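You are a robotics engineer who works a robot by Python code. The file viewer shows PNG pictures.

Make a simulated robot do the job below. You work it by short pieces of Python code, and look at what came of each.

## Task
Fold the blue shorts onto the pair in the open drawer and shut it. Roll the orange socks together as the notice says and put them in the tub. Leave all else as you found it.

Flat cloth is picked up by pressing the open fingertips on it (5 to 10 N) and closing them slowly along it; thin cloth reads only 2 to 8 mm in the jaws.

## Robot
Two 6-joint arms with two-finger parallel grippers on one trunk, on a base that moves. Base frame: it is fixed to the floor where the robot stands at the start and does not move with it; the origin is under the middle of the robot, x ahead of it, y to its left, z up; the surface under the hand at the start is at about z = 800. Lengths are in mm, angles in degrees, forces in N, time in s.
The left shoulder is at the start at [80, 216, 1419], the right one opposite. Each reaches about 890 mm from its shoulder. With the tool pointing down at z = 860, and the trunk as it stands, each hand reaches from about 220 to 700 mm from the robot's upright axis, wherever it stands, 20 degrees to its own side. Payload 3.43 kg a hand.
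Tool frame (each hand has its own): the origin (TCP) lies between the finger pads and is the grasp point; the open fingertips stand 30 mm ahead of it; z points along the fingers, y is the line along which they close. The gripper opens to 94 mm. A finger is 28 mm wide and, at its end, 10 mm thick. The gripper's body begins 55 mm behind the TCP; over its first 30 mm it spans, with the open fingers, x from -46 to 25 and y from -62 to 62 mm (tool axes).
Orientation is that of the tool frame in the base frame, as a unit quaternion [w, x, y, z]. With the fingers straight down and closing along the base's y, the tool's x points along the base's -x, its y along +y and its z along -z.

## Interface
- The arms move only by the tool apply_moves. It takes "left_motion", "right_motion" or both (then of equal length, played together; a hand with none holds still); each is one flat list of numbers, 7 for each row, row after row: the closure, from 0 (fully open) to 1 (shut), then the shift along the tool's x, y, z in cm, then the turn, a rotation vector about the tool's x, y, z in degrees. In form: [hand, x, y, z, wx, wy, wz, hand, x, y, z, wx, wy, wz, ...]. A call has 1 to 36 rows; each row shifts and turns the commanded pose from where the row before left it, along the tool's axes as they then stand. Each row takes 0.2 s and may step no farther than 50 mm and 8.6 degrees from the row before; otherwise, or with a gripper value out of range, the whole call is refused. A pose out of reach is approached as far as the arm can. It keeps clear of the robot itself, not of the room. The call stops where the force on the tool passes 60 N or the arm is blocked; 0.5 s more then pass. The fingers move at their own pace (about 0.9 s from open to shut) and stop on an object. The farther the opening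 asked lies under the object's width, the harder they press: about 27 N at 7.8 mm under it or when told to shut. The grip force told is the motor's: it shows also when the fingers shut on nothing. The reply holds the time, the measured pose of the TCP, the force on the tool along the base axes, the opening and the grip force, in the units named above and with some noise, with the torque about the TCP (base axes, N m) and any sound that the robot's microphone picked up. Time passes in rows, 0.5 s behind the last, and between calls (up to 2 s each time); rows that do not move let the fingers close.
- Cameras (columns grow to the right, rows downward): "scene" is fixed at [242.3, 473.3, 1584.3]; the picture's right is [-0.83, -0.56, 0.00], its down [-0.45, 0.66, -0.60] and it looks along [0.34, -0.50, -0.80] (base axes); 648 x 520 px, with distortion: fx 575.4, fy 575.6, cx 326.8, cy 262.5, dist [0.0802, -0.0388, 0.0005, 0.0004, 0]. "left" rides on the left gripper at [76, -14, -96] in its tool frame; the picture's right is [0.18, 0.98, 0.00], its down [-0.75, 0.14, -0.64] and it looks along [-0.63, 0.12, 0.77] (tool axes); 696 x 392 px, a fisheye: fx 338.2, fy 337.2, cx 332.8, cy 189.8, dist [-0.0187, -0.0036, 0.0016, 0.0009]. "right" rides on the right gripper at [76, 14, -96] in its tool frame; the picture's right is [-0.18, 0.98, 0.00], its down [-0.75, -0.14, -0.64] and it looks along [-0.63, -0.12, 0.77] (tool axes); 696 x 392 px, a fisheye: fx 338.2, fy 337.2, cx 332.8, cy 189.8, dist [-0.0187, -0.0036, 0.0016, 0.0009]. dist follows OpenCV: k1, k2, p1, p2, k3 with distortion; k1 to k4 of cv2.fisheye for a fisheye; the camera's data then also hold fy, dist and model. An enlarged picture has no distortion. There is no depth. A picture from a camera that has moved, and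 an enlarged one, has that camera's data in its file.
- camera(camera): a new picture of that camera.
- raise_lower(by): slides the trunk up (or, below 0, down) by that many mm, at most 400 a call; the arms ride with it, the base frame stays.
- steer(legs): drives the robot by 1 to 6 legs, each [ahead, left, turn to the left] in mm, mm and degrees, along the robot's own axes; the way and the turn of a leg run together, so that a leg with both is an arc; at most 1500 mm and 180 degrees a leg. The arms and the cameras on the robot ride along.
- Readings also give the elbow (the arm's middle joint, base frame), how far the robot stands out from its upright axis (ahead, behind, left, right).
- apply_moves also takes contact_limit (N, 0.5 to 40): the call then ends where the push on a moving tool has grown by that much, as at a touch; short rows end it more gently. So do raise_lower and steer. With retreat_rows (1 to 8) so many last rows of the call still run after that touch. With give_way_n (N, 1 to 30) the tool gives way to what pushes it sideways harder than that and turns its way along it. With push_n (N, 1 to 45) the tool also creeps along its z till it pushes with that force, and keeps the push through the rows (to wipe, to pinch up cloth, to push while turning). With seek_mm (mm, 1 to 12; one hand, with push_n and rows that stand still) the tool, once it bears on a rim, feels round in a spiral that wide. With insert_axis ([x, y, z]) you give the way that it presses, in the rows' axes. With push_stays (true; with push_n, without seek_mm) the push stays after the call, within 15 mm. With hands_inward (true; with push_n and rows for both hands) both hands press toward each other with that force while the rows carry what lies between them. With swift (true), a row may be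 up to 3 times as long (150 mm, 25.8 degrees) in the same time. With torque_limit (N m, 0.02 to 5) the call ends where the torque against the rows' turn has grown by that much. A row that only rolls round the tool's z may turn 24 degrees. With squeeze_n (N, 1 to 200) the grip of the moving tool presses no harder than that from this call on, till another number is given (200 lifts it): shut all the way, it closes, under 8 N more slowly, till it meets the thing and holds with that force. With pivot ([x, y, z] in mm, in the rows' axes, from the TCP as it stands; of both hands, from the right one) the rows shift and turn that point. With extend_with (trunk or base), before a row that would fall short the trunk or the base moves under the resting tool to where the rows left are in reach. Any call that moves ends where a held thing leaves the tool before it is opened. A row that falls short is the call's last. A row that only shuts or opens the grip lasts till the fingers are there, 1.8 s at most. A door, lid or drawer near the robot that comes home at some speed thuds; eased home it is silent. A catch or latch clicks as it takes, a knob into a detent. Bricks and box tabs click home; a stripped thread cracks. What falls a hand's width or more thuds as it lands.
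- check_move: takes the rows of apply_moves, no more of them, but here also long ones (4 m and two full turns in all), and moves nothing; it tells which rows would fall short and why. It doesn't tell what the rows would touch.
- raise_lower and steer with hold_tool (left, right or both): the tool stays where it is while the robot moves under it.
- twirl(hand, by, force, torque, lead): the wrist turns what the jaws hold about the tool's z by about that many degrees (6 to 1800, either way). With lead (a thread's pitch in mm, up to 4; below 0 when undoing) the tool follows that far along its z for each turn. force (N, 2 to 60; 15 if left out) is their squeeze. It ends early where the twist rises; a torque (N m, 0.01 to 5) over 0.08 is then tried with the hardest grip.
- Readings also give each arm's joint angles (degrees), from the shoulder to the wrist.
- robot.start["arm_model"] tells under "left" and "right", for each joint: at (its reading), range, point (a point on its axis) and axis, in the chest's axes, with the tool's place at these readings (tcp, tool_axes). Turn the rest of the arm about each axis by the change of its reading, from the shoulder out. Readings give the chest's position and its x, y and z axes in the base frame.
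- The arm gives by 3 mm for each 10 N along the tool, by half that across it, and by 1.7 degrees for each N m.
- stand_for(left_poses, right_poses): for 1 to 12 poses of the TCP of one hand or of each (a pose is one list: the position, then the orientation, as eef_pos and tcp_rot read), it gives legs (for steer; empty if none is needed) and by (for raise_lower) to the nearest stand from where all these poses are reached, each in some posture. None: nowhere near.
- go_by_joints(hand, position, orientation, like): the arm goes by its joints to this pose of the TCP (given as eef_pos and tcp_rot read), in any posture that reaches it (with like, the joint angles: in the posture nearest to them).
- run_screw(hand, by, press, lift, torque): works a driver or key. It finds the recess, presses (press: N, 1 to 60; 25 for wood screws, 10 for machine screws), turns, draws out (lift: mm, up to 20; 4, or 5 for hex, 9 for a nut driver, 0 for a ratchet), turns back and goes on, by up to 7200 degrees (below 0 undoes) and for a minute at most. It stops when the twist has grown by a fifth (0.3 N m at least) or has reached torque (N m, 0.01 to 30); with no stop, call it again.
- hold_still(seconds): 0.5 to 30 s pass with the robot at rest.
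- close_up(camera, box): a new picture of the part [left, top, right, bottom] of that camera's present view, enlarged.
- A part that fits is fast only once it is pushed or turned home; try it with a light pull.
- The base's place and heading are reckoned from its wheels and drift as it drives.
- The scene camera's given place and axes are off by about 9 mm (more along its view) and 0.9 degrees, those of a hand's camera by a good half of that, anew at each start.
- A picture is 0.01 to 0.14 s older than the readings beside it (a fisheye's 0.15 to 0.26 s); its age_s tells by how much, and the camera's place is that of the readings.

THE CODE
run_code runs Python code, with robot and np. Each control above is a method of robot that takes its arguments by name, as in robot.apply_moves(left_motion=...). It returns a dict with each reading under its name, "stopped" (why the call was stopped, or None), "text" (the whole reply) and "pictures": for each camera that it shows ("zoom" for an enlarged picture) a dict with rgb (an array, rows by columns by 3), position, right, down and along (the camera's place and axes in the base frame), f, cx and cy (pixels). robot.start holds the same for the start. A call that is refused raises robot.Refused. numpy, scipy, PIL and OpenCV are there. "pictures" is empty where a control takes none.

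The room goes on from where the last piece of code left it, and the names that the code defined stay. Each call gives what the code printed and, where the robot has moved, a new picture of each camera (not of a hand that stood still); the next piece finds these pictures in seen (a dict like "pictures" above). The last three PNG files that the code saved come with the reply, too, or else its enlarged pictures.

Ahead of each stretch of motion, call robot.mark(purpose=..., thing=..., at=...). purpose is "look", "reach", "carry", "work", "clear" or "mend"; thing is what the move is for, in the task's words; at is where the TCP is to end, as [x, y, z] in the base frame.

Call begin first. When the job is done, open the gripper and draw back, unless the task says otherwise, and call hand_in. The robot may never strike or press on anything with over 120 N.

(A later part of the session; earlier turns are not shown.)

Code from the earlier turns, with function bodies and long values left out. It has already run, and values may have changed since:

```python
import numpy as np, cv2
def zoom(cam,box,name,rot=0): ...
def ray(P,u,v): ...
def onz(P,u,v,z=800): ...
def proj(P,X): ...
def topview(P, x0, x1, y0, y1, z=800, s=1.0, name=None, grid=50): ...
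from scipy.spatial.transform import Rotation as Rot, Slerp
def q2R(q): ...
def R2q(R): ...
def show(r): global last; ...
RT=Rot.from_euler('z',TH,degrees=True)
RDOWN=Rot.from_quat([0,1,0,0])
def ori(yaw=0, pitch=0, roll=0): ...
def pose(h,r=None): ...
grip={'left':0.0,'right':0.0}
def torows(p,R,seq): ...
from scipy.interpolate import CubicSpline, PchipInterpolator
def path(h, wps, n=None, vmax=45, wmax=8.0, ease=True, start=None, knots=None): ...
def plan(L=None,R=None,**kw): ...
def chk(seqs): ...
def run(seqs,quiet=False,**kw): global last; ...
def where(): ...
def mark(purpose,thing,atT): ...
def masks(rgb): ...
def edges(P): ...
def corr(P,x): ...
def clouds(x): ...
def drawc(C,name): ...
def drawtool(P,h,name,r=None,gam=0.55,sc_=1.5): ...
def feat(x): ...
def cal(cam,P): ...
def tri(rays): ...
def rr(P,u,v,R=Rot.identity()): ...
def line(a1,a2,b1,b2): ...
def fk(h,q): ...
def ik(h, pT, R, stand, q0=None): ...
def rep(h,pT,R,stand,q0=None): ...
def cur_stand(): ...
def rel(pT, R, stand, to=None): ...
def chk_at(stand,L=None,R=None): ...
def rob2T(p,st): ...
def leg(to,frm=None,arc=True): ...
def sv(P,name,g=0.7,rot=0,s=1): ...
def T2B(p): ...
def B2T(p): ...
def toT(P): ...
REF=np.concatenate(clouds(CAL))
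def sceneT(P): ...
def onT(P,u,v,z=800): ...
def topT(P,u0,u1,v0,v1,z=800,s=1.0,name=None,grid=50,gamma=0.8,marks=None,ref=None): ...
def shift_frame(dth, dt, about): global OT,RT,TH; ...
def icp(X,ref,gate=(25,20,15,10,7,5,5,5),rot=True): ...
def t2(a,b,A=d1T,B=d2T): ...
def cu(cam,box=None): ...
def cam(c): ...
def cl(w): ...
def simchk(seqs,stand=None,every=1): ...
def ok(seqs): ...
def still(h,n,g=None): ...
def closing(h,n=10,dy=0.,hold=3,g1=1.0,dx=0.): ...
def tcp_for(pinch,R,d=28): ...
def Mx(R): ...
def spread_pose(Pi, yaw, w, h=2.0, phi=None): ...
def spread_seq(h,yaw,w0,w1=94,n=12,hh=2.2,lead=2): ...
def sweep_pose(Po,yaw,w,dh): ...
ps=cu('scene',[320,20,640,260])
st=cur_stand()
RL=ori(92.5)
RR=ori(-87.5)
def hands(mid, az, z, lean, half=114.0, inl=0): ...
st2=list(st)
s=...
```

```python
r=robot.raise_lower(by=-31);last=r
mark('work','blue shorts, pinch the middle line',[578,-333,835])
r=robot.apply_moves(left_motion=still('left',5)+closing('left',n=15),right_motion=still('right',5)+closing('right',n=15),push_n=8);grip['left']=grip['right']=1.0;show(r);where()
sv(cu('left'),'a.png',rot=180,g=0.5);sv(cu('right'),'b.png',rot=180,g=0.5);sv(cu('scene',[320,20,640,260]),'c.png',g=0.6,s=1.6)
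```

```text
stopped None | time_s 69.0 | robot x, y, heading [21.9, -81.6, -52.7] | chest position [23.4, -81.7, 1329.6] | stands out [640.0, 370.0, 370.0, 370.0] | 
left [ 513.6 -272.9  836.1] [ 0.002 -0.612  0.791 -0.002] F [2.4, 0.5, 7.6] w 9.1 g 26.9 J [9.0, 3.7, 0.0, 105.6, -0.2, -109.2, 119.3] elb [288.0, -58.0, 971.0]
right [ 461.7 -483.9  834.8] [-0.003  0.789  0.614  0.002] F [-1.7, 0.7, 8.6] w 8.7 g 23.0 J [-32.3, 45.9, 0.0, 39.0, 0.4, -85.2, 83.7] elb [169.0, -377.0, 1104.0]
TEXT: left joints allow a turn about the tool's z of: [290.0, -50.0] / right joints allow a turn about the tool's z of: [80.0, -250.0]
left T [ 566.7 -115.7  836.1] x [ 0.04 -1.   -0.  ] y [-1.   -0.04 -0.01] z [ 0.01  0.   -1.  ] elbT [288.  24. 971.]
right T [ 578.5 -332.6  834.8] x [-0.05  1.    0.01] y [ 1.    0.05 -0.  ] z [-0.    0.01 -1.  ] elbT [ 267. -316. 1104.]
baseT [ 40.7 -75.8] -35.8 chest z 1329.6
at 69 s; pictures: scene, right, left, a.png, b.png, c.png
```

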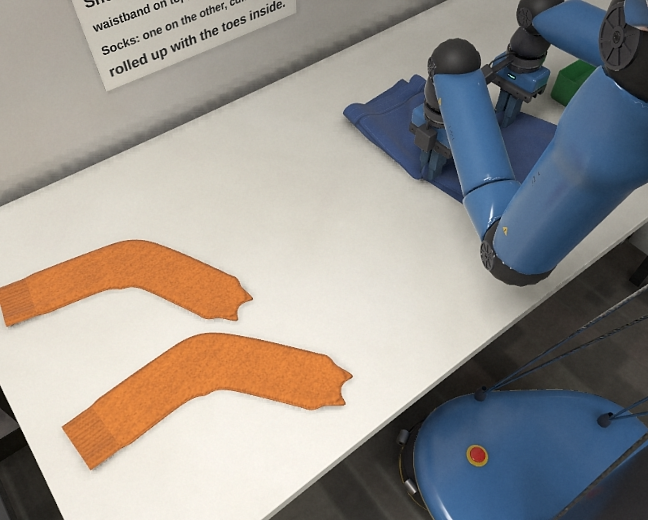

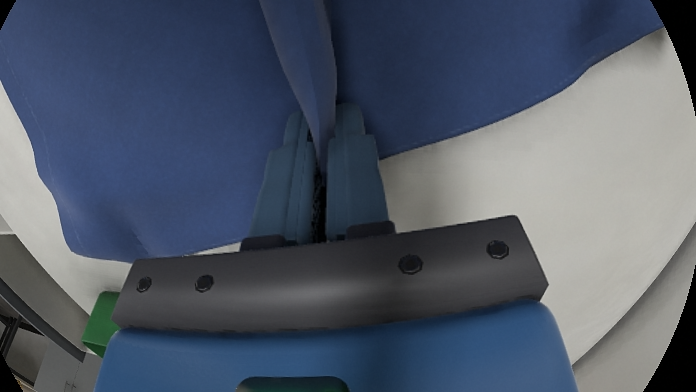

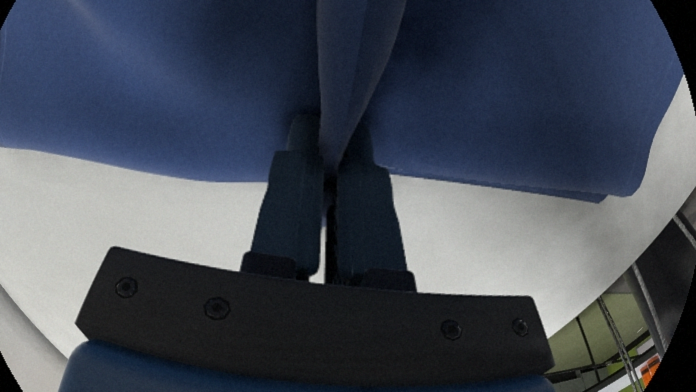

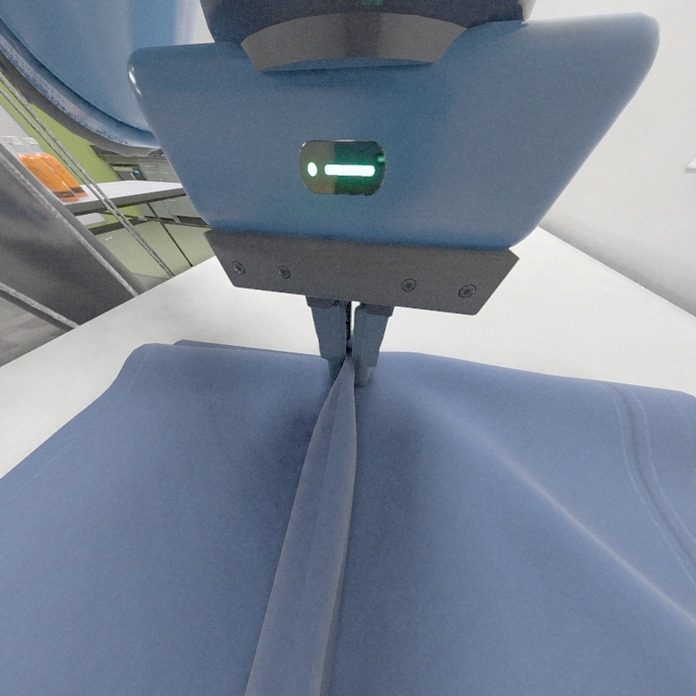

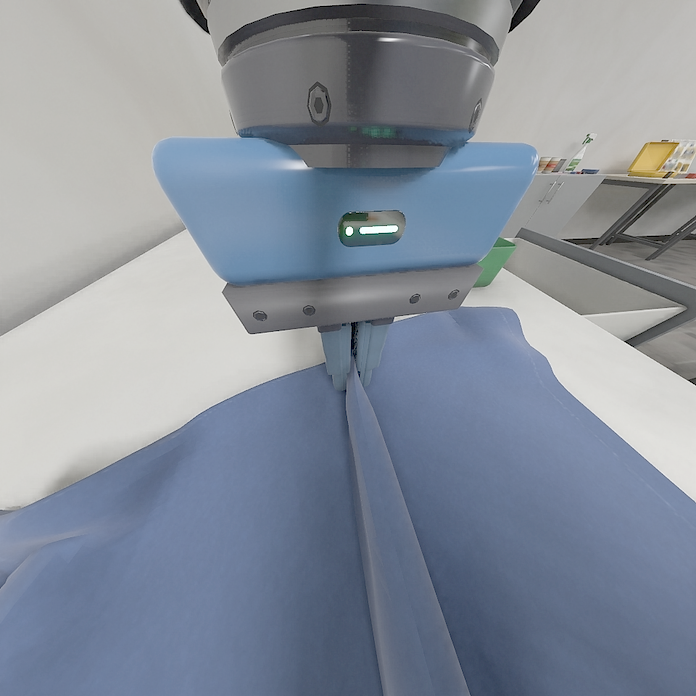

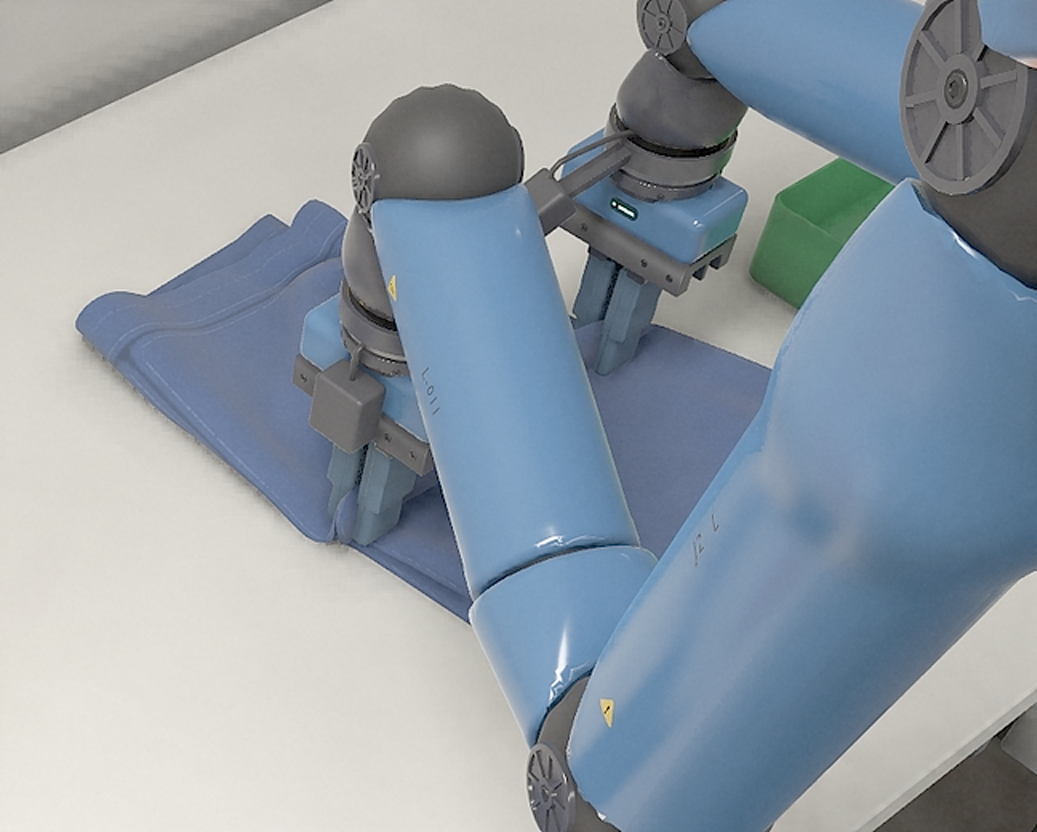

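```python
mark('carry','blue shorts to the drawer',[70,-570,700])
r=robot.raise_lower(by=125);show(r);where()
sv(cu('left'),'a.png',rot=180,g=0.5);sv(cu('right'),'b.png',rot=180,g=0.5);sv(cu('scene',[320,20,640,260]),'c.png',g=0.6,s=1.6)
```

```text
stopped None | time_s 71.2 | robot x, y, heading [21.9, -81.6, -52.7] | chest position [25.1, -82.7, 1454.6] | stands out [640.0, 370.0, 370.0, 370.0] | 
left [ 514.  -273.1  957.1] [ 0.002 -0.613  0.79   0.   ] F [4.1, -0.7, 0.6] w 8.7 g 26.7 J [8.9, 3.6, 0.0, 105.2, -0.3, -108.8, 119.4] elb [288.0, -57.0, 1095.0]
right [ 462. -484.  955.] [-0.004  0.789  0.614  0.001] F [-1.3, 2.5, -1.4] w 8.7 g 22.7 J [-32.3, 46.0, 0.0, 38.2, 0.4, -84.5, 83.7] elb [170.0, -377.0, 1230.0]
left T [ 567.2 -115.7  957.1] x [ 0.04 -1.   -0.  ] y [-1.   -0.04 -0.  ] z [ 0.  0. -1.] elbT [ 288.   25. 1095.]
right T [ 578.8 -332.7  955. ] x [-0.05  1.    0.01] y [ 1.    0.05 -0.01] z [-0.01  0.01 -1.  ] elbT [ 268. -315. 1230.]
baseT [ 40.7 -75.8] -35.8 chest z 1454.6
at 71 s; pictures: scene, right, left, a.png, b.png, c.png
```

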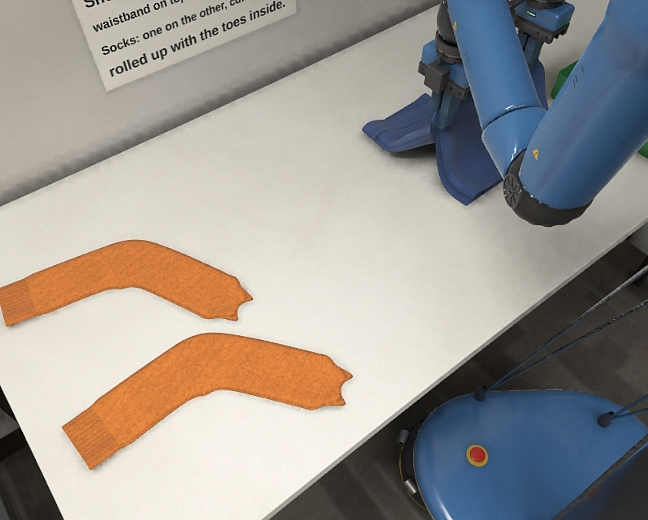

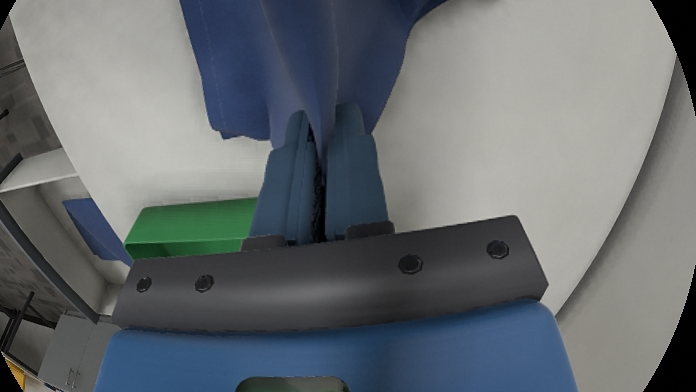

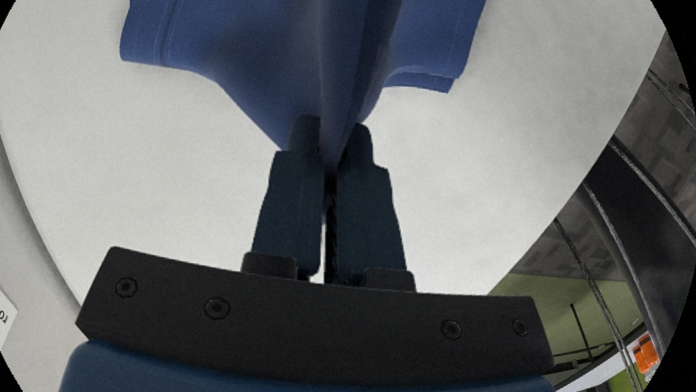

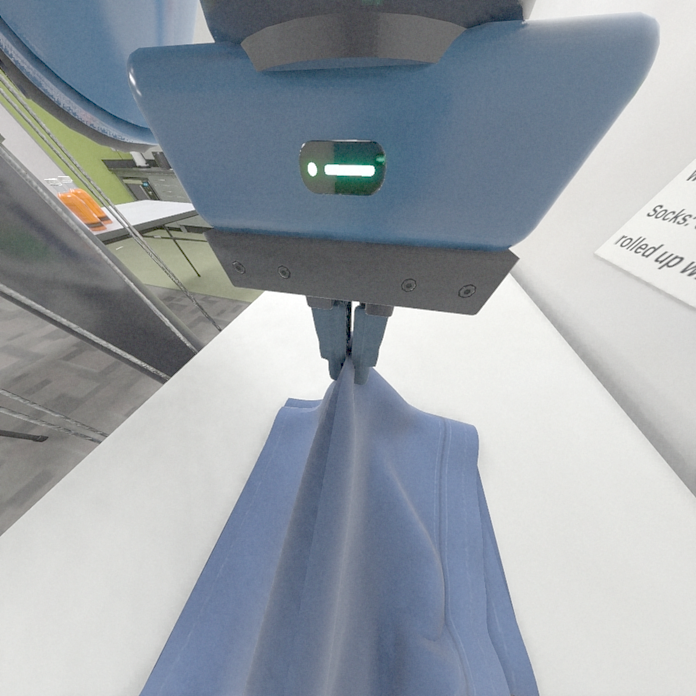

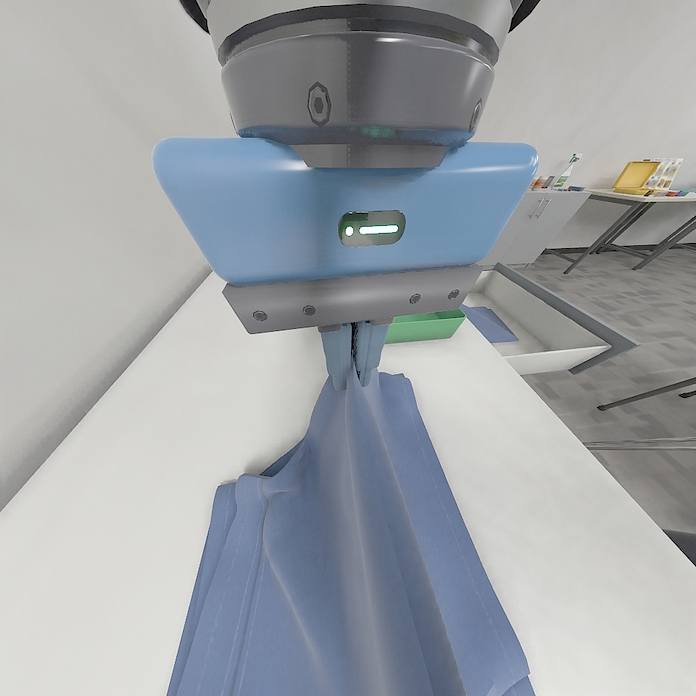

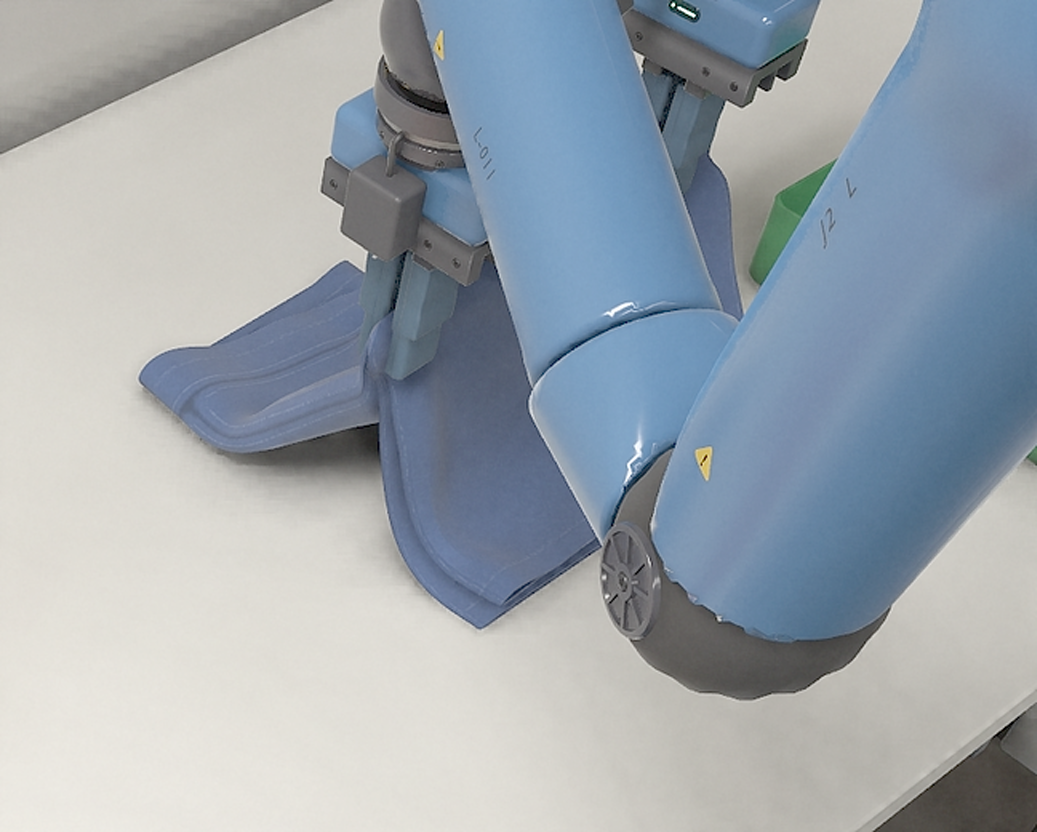

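```python
HALF=108.7
def pair_seq(keys,n,knots=None,ease=True):
    # keys: rows of (mid u, mid v, az, z, lean, left lean, closure); the first is the present state
    K=np.array(keys,float);t=np.arange(len(K)) if knots is None else np.array(knots,float)
    f=PchipInterpolator(t,K)
    v=np.minimum(1,np.minimum((np.arange(n)+0.7)/3.0,(n-np.arange(n)-0.3)/3.0)) if ease else np.ones(n)
    s=np.cumsum(v)/v.sum()*t[-1];out={'left':[],'right':[]}
    for k in f(np.clip(s,0,t[-1])):
        L_,R_=hands(k[:2],k[2],k[3],k[4],HALF,k[5])
        out['left'].append((T2B(L_[0]),L_[1],k[6]));out['right'].append((T2B(R_[0]),R_[1],k[6]))
    return out
def steps(seq):
    for h,s in seq.items():
        a=np.array(torows(*pose(h),s)).reshape(-1,7);print(h,'max step',round(np.linalg.norm(a[:,1:4],axis=1).max()*10,1),round(np.linalg.norm(a[:,4:],axis=1).max(),1))
st=cur_stand();m=rob2T([640,90,0],st)
seq=pair_seq([(573,-224.2,3,956,0,0,1),(582,-228,1,1090,25,0,1),(600,-290,-15,1132,35,0,1),(m[0],m[1],st[2]-2,1138,38,0,1)],20,[0,1.3,2.1,3])
steps(seq);simchk(seq)
if ok(seq):
    r=run(seq)
    sv(cu('left'),'a.png',rot=180,g=0.5);sv(cu('right'),'b.png',rot=180,g=0.5)
```

```text
left max step 23.7 4.8
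right max step 20.3 4.8
left max err 0.0 qmin [  -2.    2.  106.  -16. -111.   90.] qmax [  9.  21. 130.   0. -90. 120.] elbow z min 1094
right max err 0.0 qmin [-32.  26.  41. -16. -93.  83.] qmax [-25.  45.  99.   2. -85. 112.] elbow z min 1146
rows 20 check: every row is in reach
stopped None | time_s 75.6 | robot x, y, heading [21.9, -81.6, -52.7] | chest position [25.2, -83.0, 1454.6] | stands out [670.0, 370.0, 370.0, 370.0] | 
left [ 571.3 -475.1 1138.1] [ 0.097 -0.29   0.902 -0.306] F [-0.2, -0.8, -0.2] w 8.7 g 27.1 J [-1.8, 21.5, 0.0, 107.3, 0.0, -91.3, 90.2] elb [342.0, -152.0, 1131.0]
right [ 391.8 -598.8 1138.6] [0.311 0.901 0.287 0.099] F [0.2, 3.3, -1.1] w 8.4 g 21.2 J [-25.1, 25.8, 0.0, 99.9, -16.3, -90.8, 111.6] elb [71.0, -365.0, 1145.0]
TEXT: left joints allow a turn about the tool's z of: [260.0, -80.0] / right joints allow a turn about the tool's z of: [60.0, -280.0]
left T [ 680.8 -292.3 1138.1] x [-0.61 -0.79  0.  ] y [-0.63  0.48 -0.61] z [ 0.48 -0.37 -0.79] elbT [ 367.  -50. 1131.]
right T [ 545.1 -462.9 1138.6] x [ 0.61  0.79 -0.  ] y [ 0.62 -0.48  0.62] z [ 0.49 -0.38 -0.79] elbT [ 170. -333. 1145.]
baseT [ 40.7 -75.8] -35.8 chest z 1454.6
at 77 s; pictures: scene, right, left, a.png, b.png
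```

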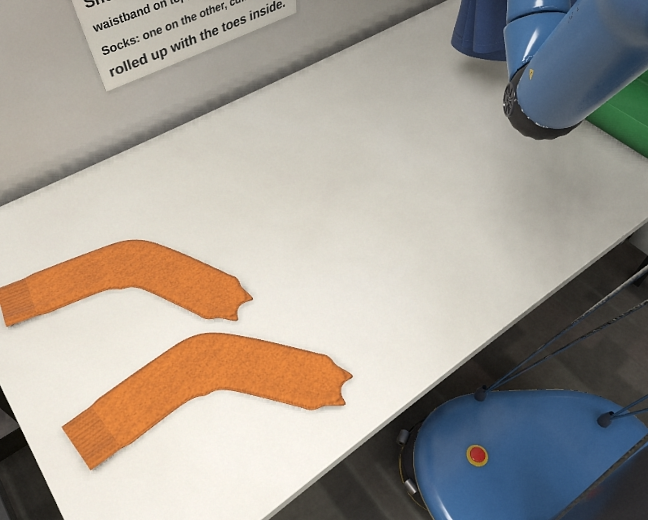

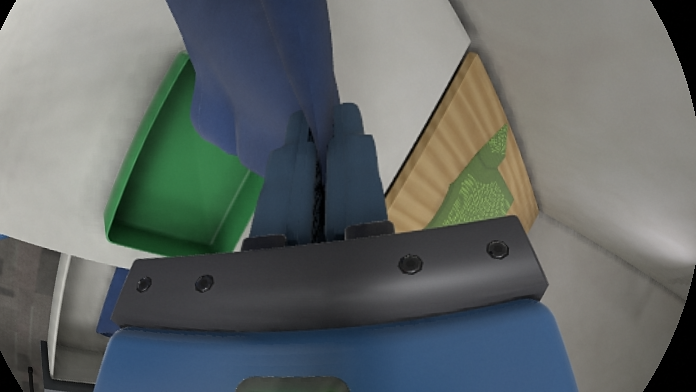

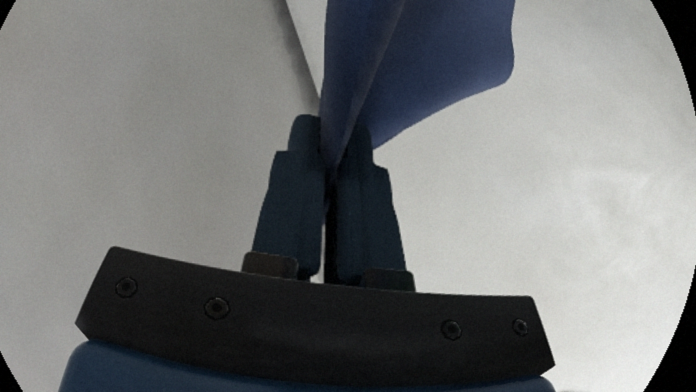

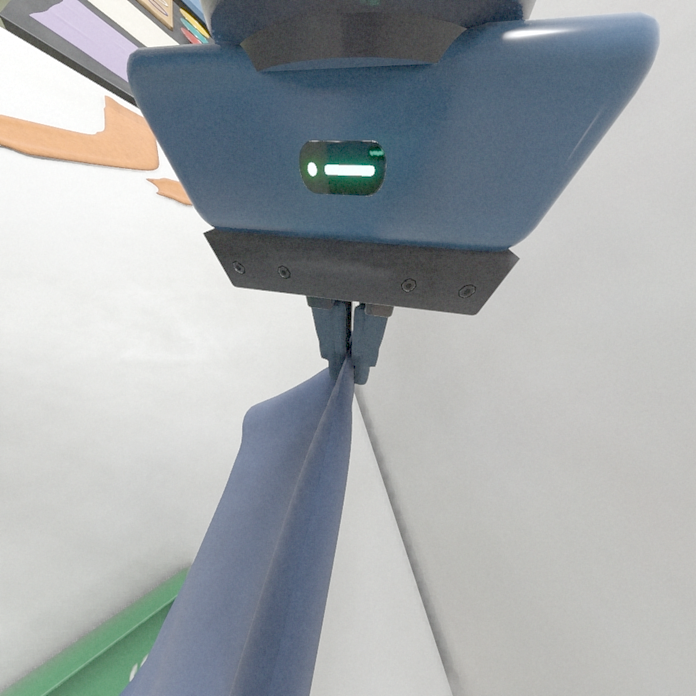

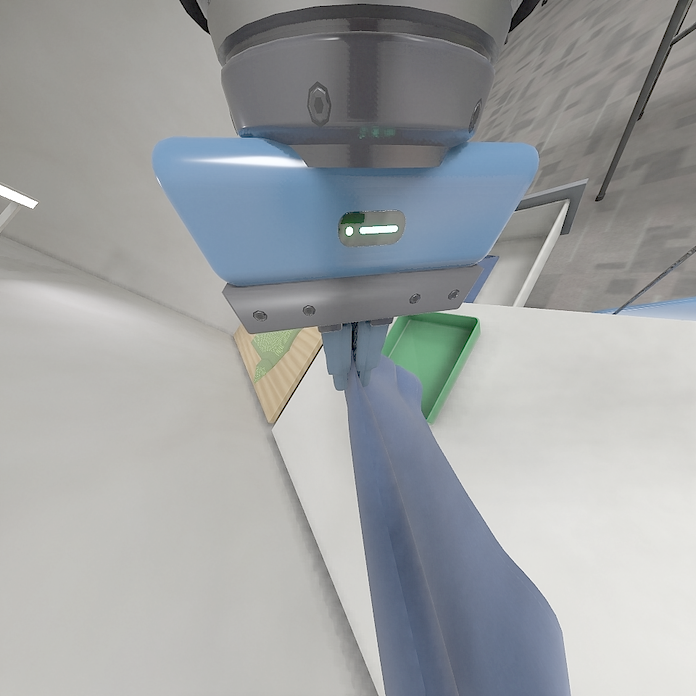

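```python
ps=cu('scene',[430,0,560,100]);sv(ps,'a.png',g=0.55)
S=cam('scene')
for z in (860,880,900,920): print(z,np.round(onT(S,452,45,z)),np.round(onT(S,468,56,z)))
print(leg([-20,-110,-90]))
```

```text
860 [ 767. -367.  860.] [ 719. -365.  860.]
880 [ 748. -342.  880.] [ 702. -340.  880.]
900 [ 729. -317.  900.] [ 685. -316.  900.]
920 [ 711. -293.  920.] [ 667. -291.  920.]
[2.9553788734314814, -72.2659054271549, -54.21951697118463]
at 77 s; pictures: a.png
```

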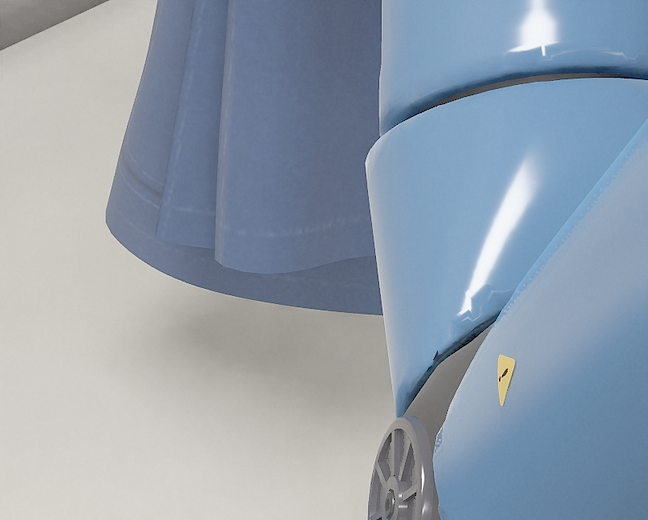

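```python
r=robot.steer(legs=[leg([-20,-110,-90])]);show(r);where()
pl_=cu('left');pr_=cu('right')
sv(pl_,'a.png',rot=180,g=0.6);topT(pr_,-250,350,-1000,-350,z=748,name='b.png',s=1.3,gamma=0.7);sv(pr_,'c.png',rot=180,g=0.6)
```

```text
stopped None | time_s 79.7 | robot x, y, heading [-45.9, -92.9, -107.0] | chest position [-43.5, -98.6, 1454.6] | stands out [670.0, 390.0, 360.0, 350.0] | 
left [ -41.5 -770.4 1137.8] [-0.054  0.152  0.935 -0.317] F [-0.2, -0.6, -1.0] w 8.4 g 26.5 J [-1.7, 21.4, 0.0, 107.3, 0.1, -91.3, 90.2] elb [85.0, -395.0, 1131.0]
right [-247.2 -697.4 1138.6] [ 0.322  0.933 -0.153 -0.054] F [0.8, 1.4, -0.1] w 8.4 g 20.9 J [-25.1, 25.8, 0.0, 100.0, -16.2, -90.8, 111.6] elb [-247.0, -300.0, 1145.0]
left T [ 180.5 -753.2 1137.8] x [-1.    0.03  0.  ] y [ 0.02  0.79 -0.61] z [-0.02 -0.61 -0.79] elbT [ 192. -357. 1131.]
right T [ -37.6 -743.2 1138.6] x [ 1.   -0.03 -0.  ] y [-0.02 -0.79  0.62] z [-0.02 -0.62 -0.79] elbT [-153. -363. 1145.]
baseT [ -20.9 -106.3] -90.1 chest z 1454.6
at 81 s; pictures: scene, right, left, a.png, b.png, c.png
```

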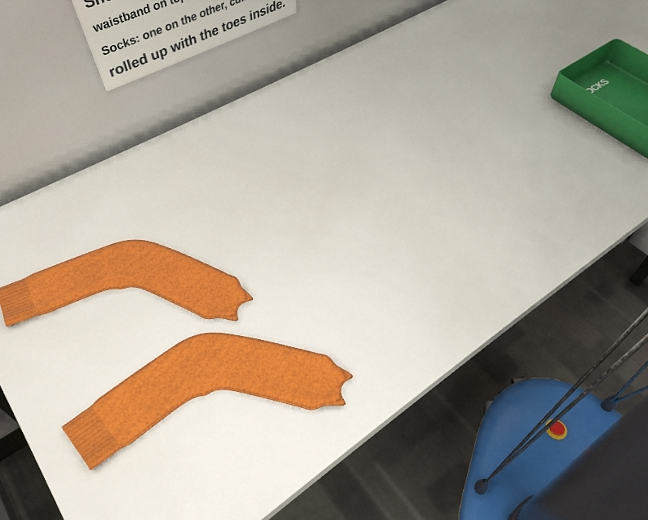

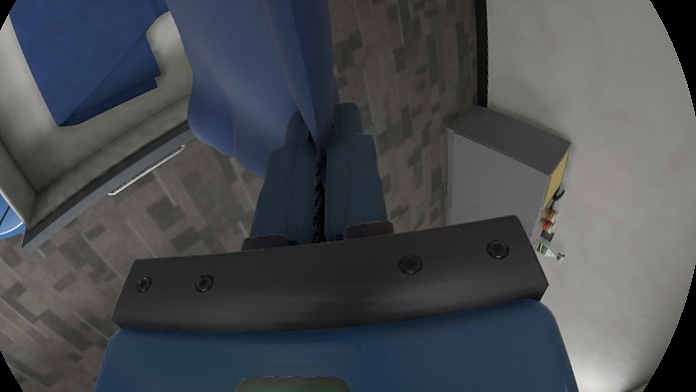

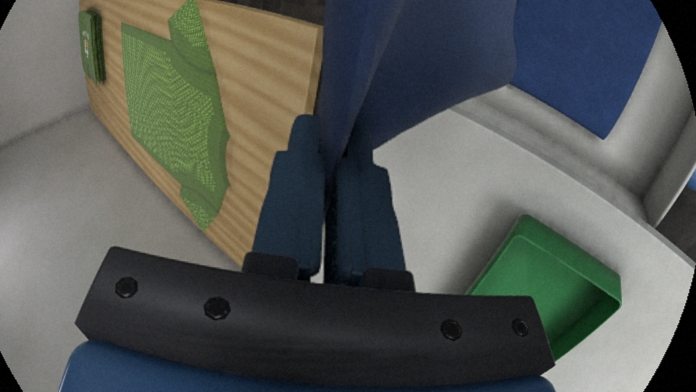

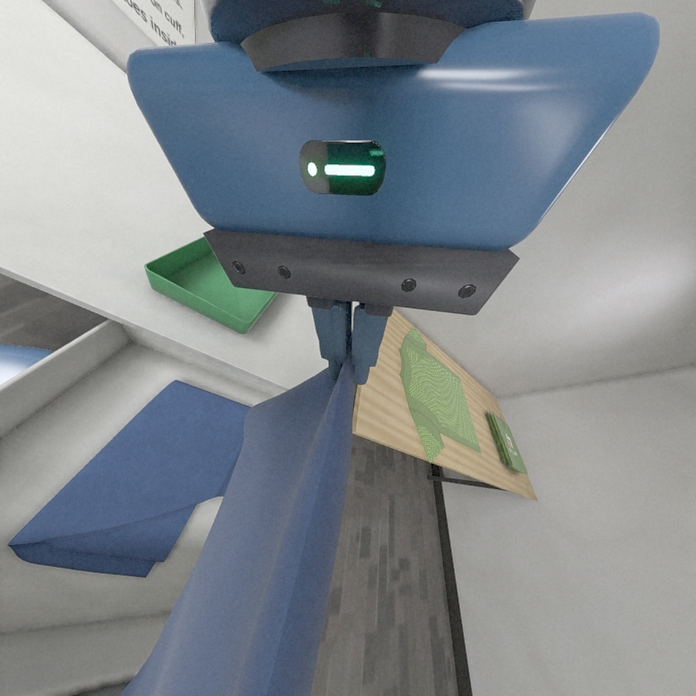

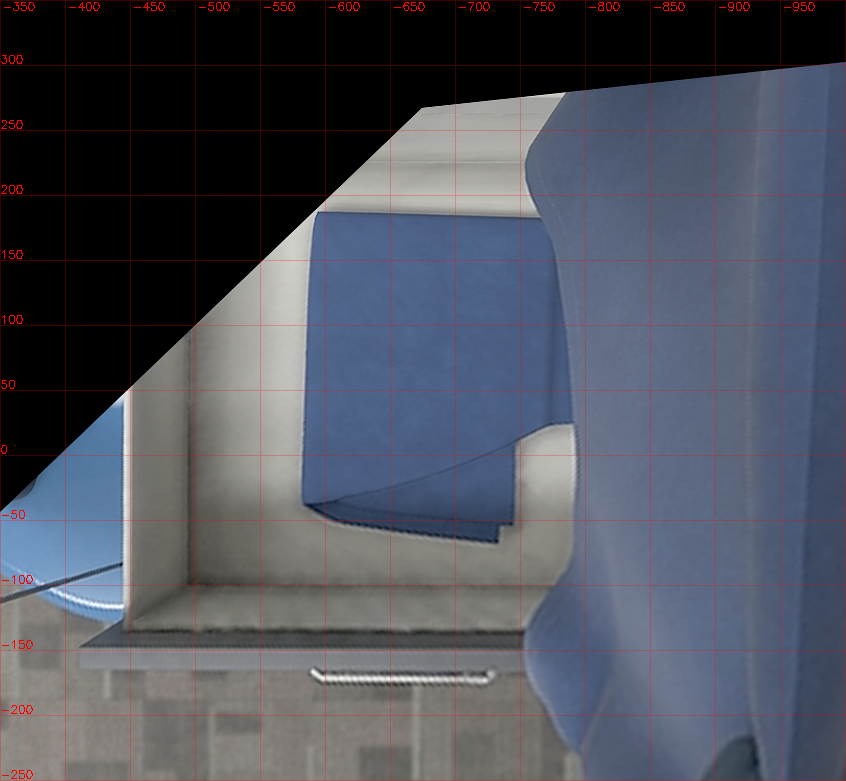

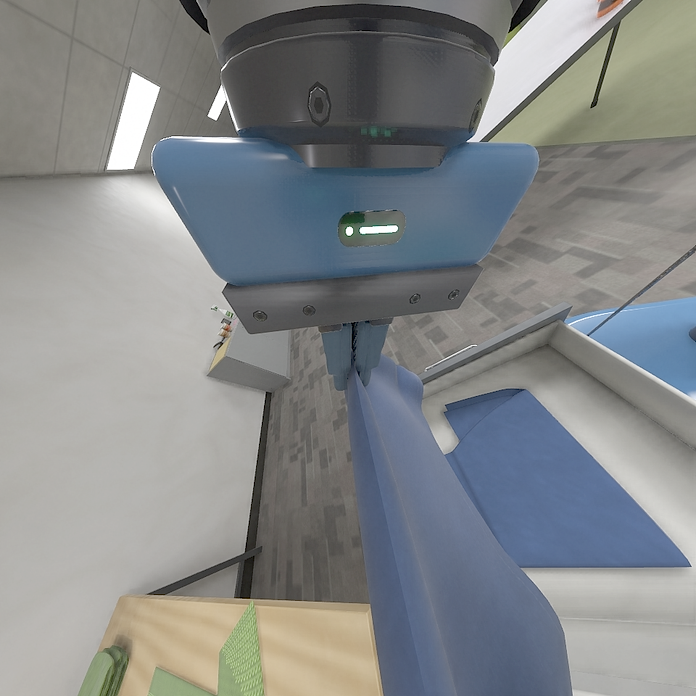

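```python
a=topT(pr_,-200,300,-900,-400,z=654,s=1.5,name='a.png',gamma=0.7)
b=topT(pl_,-200,400,-900,-400,z=654,s=1.5,name='b.png',gamma=0.7)
c=topT(pl_,100,700,-900,-300,z=800,s=1.3,name='c.png',gamma=0.7)
```

```text
at 81 s; pictures: a.png, b.png, c.png
```

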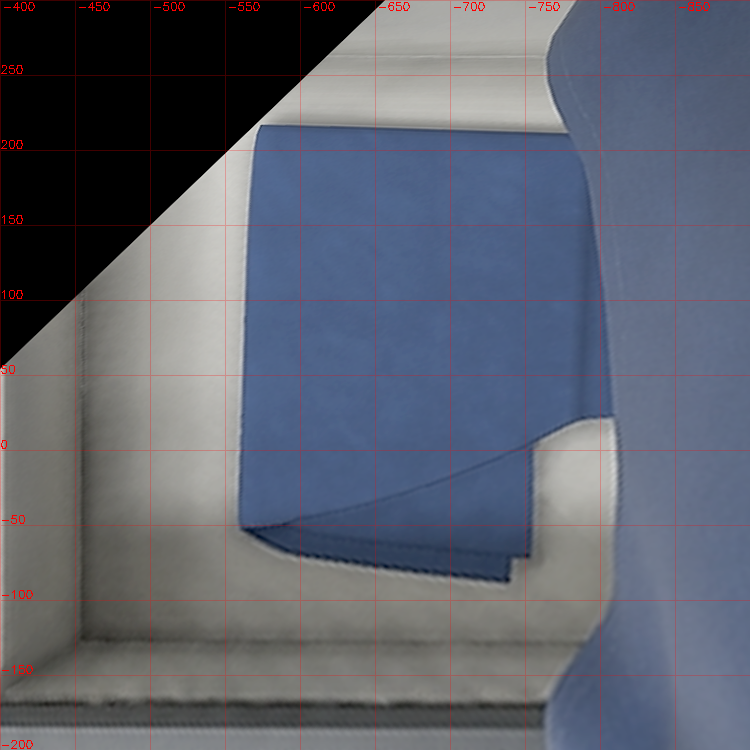

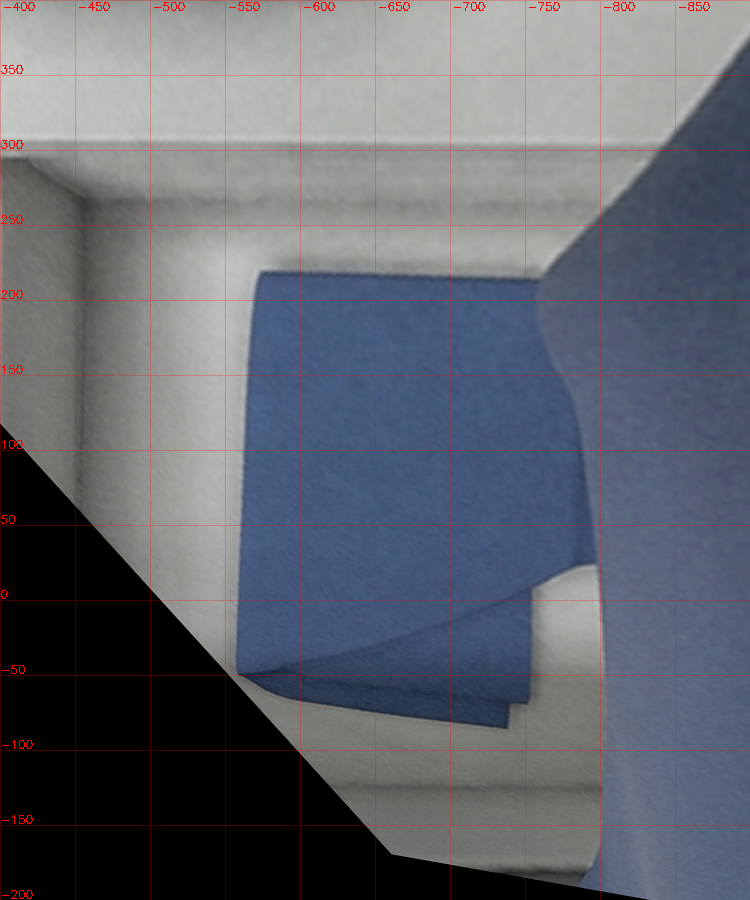

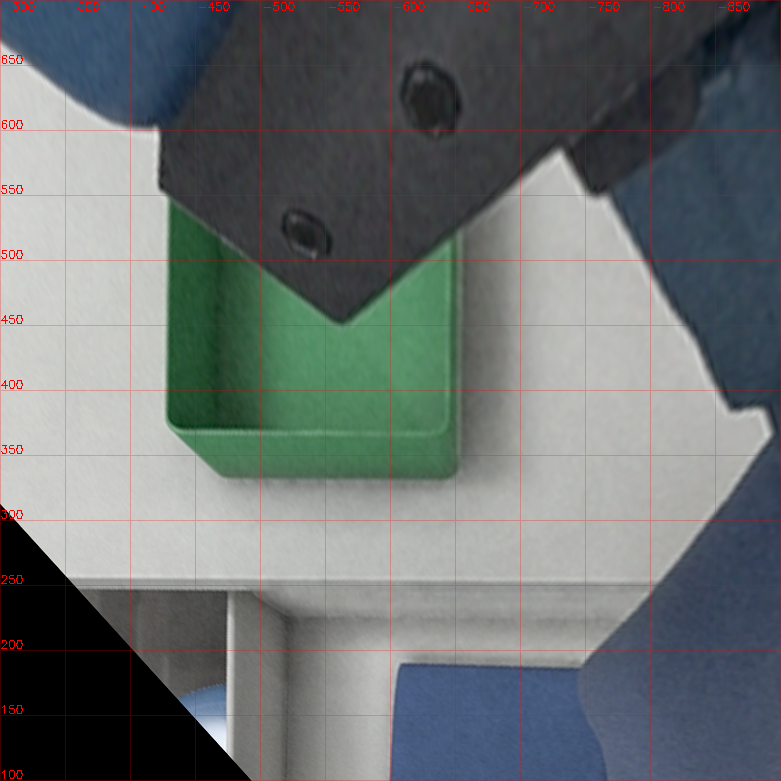

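```python
pL=B2T(pose('left')[0]);pR=B2T(pose('right')[0]);m=(pL+pR)/2;az=np.degrees(np.arctan2(-(pL-pR)[0],(pL-pR)[1]));print(m,az)
st=cur_stand();st[3]-=200
for a in (((73,-803),-90,915,38,HALF),((75,-690),-90,795,38,HALF),((76,-600),-90,718,38,HALF)):
    L_,R_=hands(*a);rep('left',*L_,st);rep('right',*R_,st)
seq=pair_seq([(m[0],m[1],az,m[2],38,0,1),(73,-803,-90,1118,38,0,1)],6)
if ok(seq):
    r=run(seq,quiet=True)
    r=robot.raise_lower(by=-200);show(r);where()
    pl_=cu('left');pr_=cu('right')
    sv(pl_,'a.png',rot=180,g=0.6);topT(pr_,-200,300,-950,-450,z=675,name='b.png',s=1.5,gamma=0.6);sv(pr_,'c.png',rot=180,g=0.6)
```

```text
[  71.43974813 -748.19841973 1138.2       ] -92.61953204104768
left err 0.0 q [ -1.  27.  93.  -1. -82.  91.] elbowT [ 189. -384.  949.] elbow rob [277. 211.] wristT [ 182. -677. 1077.]
right err 0.0 q [-22.  33.  83. -14. -80. 110.] elbowT [-150. -397.  971.] elbow rob [ 291. -129.] wristT [ -36. -677. 1077.]
left err 0.0 q [ -2.   4. 103.  -1. -70.  92.] elbowT [ 193. -250.  896.] elbow rob [143. 214.] wristT [ 184. -564.  957.]
right err 0.0 q [-28.  12.  93. -18. -72. 119.] elbowT [-183. -285.  909.] elbow rob [ 179. -162.] wristT [ -34. -564.  957.]
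left err 0.0 q [ -2. -11. 105.  -1. -56.  92.] elbowT [ 196. -155.  892.] elbow rob [ 48. 217.] wristT [ 185. -474.  880.]
right err 0.0 q [-35.  -1.  95. -23. -64. 130.] elbowT [-217. -213.  892.] elbow rob [ 107. -196.] wristT [ -33. -474.  880.]
rows 6 check: every row is in reach
stopped None | time_s 86.7 | robot x, y, heading [-46.0, -92.8, -106.9] | chest position [-44.9, -97.6, 1254.5] | stands out [720.0, 390.0, 360.0, 350.0] | 
left [ -55.8 -816.9  919.7] [-0.047  0.14   0.935 -0.321] F [0.8, -1.4, 2.7] w 8.4 g 26.0 J [-2.0, 26.6, 0.0, 94.9, -1.3, -83.6, 91.6] elb [75.0, -422.0, 947.1]
right [-263.5 -754.5  919.7] [ 0.321  0.935 -0.14  -0.046] F [-0.8, 3.2, -1.5] w 8.4 g 21.4 J [-22.1, 32.4, 0.0, 84.9, -13.4, -81.7, 109.8] elb [-254.0, -336.0, 969.0]
left T [ 180.3 -801.8  919.7] x [-1.  0. -0.] y [ 0.    0.79 -0.61] z [ 0.   -0.61 -0.79] elbT [ 191. -386.  947.]
right T [ -36.6 -802.6  919.7] x [ 1. -0.  0.] y [-0.   -0.79  0.61] z [ 0.   -0.61 -0.79] elbT [-149. -399.  969.]
baseT [ -21.  -106.2] -90.0 chest z 1254.5
at 88 s; pictures: scene, right, left, a.png, b.png, c.png
```

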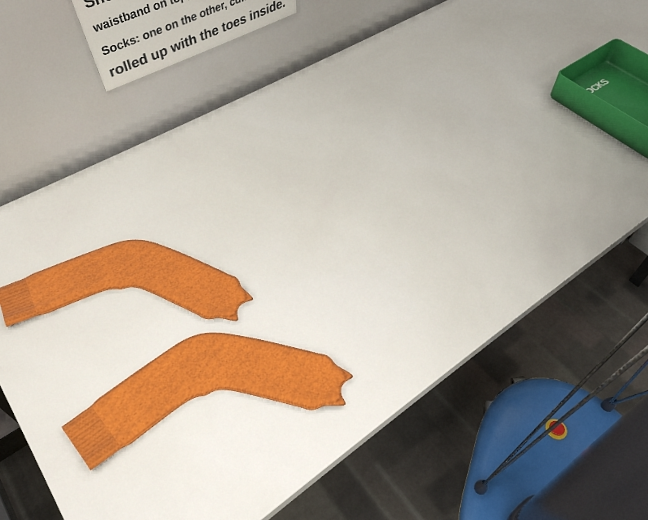

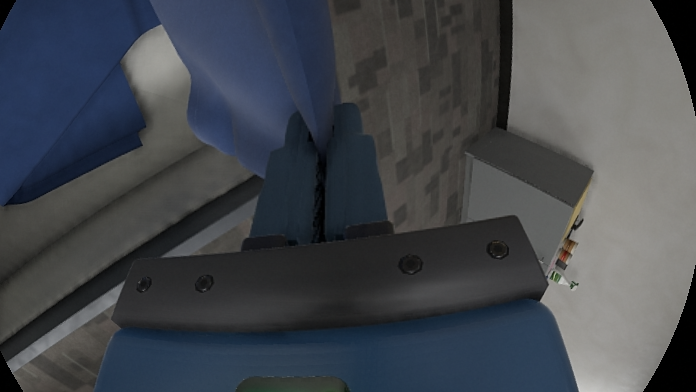

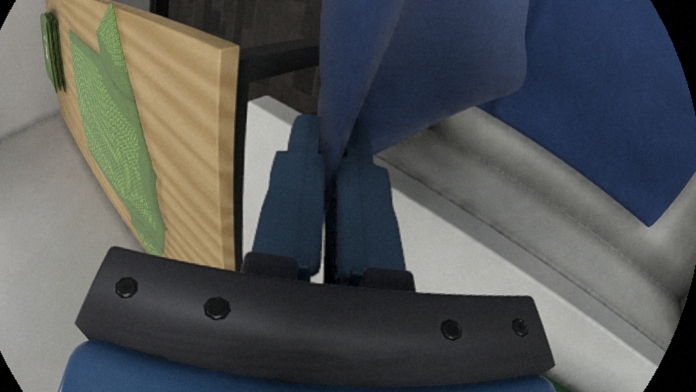

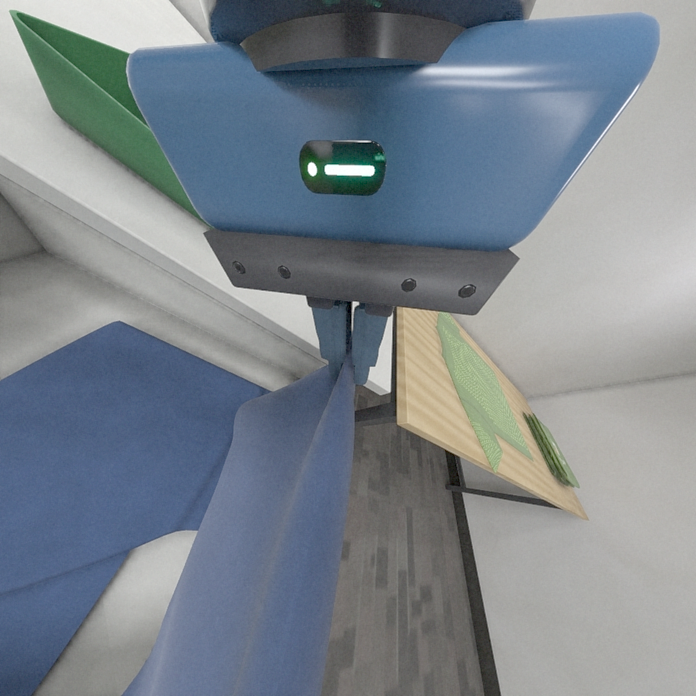

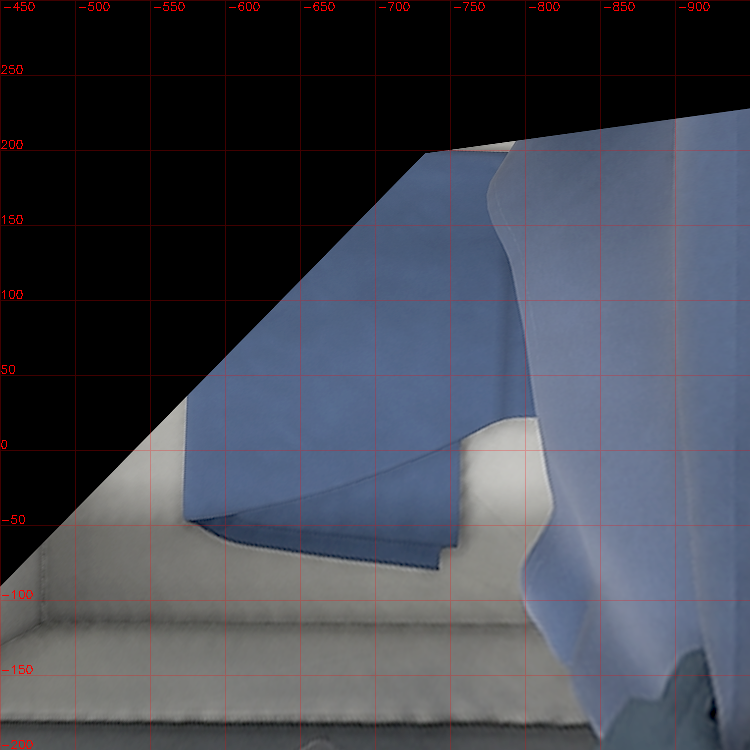

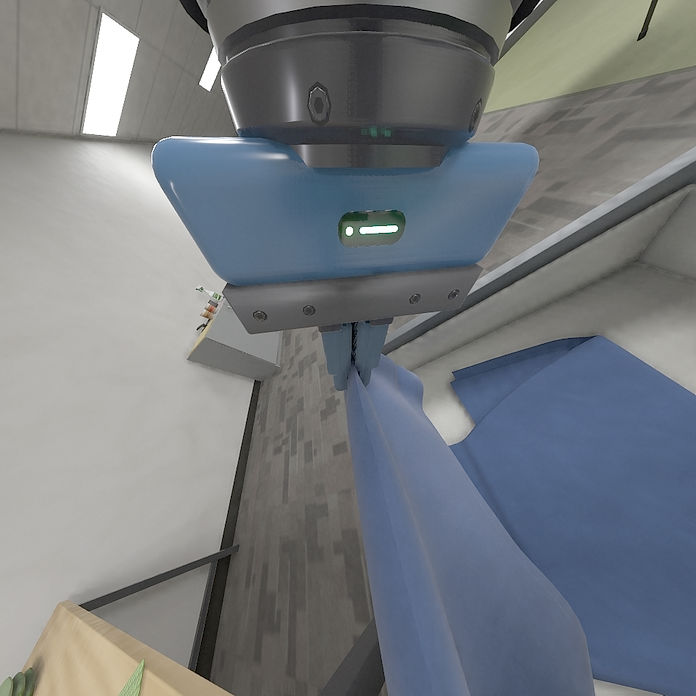

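```python
seq=pair_seq([(72,-802,-90,919.7,38,0,1),(73,-795,-90,895,38,0,1),(74,-762,-90,866,38,0,1),(75,-680,-90,790,38,0,1)],14,[0,0.6,1.6,4.0])
steps(seq)
if ok(seq):
    r=run(seq)
    pl_=cu('left');pr_=cu('right')
    sv(pl_,'a.png',rot=180,g=0.6);topT(pr_,-200,300,-950,-450,z=665,name='b.png',s=1.5,gamma=0.6);topT(pl_,-200,300,-950,-450,z=665,name='c.png',s=1.5,gamma=0.6)
```

```text
left max step 16.5 0.2
right max step 16.5 0.3
rows 14 check: every row is in reach
stopped None | time_s 91.3 | robot x, y, heading [-46.0, -92.8, -106.9] | chest position [-44.9, -97.7, 1254.5] | stands out [600.0, 390.0, 360.0, 350.0] | 
left [ -17.2 -702.   789.6] [-0.048  0.14   0.935 -0.322] F [2.3, -2.3, 0.8] w 8.4 g 26.1 J [-2.1, 2.0, 0.0, 105.0, -1.4, -69.1, 92.1] elb [122.0, -284.0, 894.0]
right [-225.2 -637.8  789.2] [ 0.324  0.935 -0.138 -0.049] F [-0.1, 0.8, 0.0] w 8.4 g 20.9 J [-29.0, 9.7, 0.0, 95.3, -18.5, -71.4, 119.5] elb [-254.0, -207.0, 904.0]
TEXT: left joints allow a turn about the tool's z of: [260.0, -80.0] / right joints allow a turn about the tool's z of: [50.0, -290.0]
left T [ 183.8 -680.7  789.6] x [-1.  0. -0.] y [ 0.    0.79 -0.62] z [-0.   -0.62 -0.79] elbT [ 195. -240.  894.]
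right T [ -33.9 -679.8  789.2] x [ 1.  0. -0.] y [ 0.   -0.79  0.62] z [-0.   -0.62 -0.79] elbT [-187. -276.  904.]
baseT [ -21.  -106.2] -90.0 chest z 1254.5
at 91 s; pictures: scene, right, left, a.png, b.png, c.png
```

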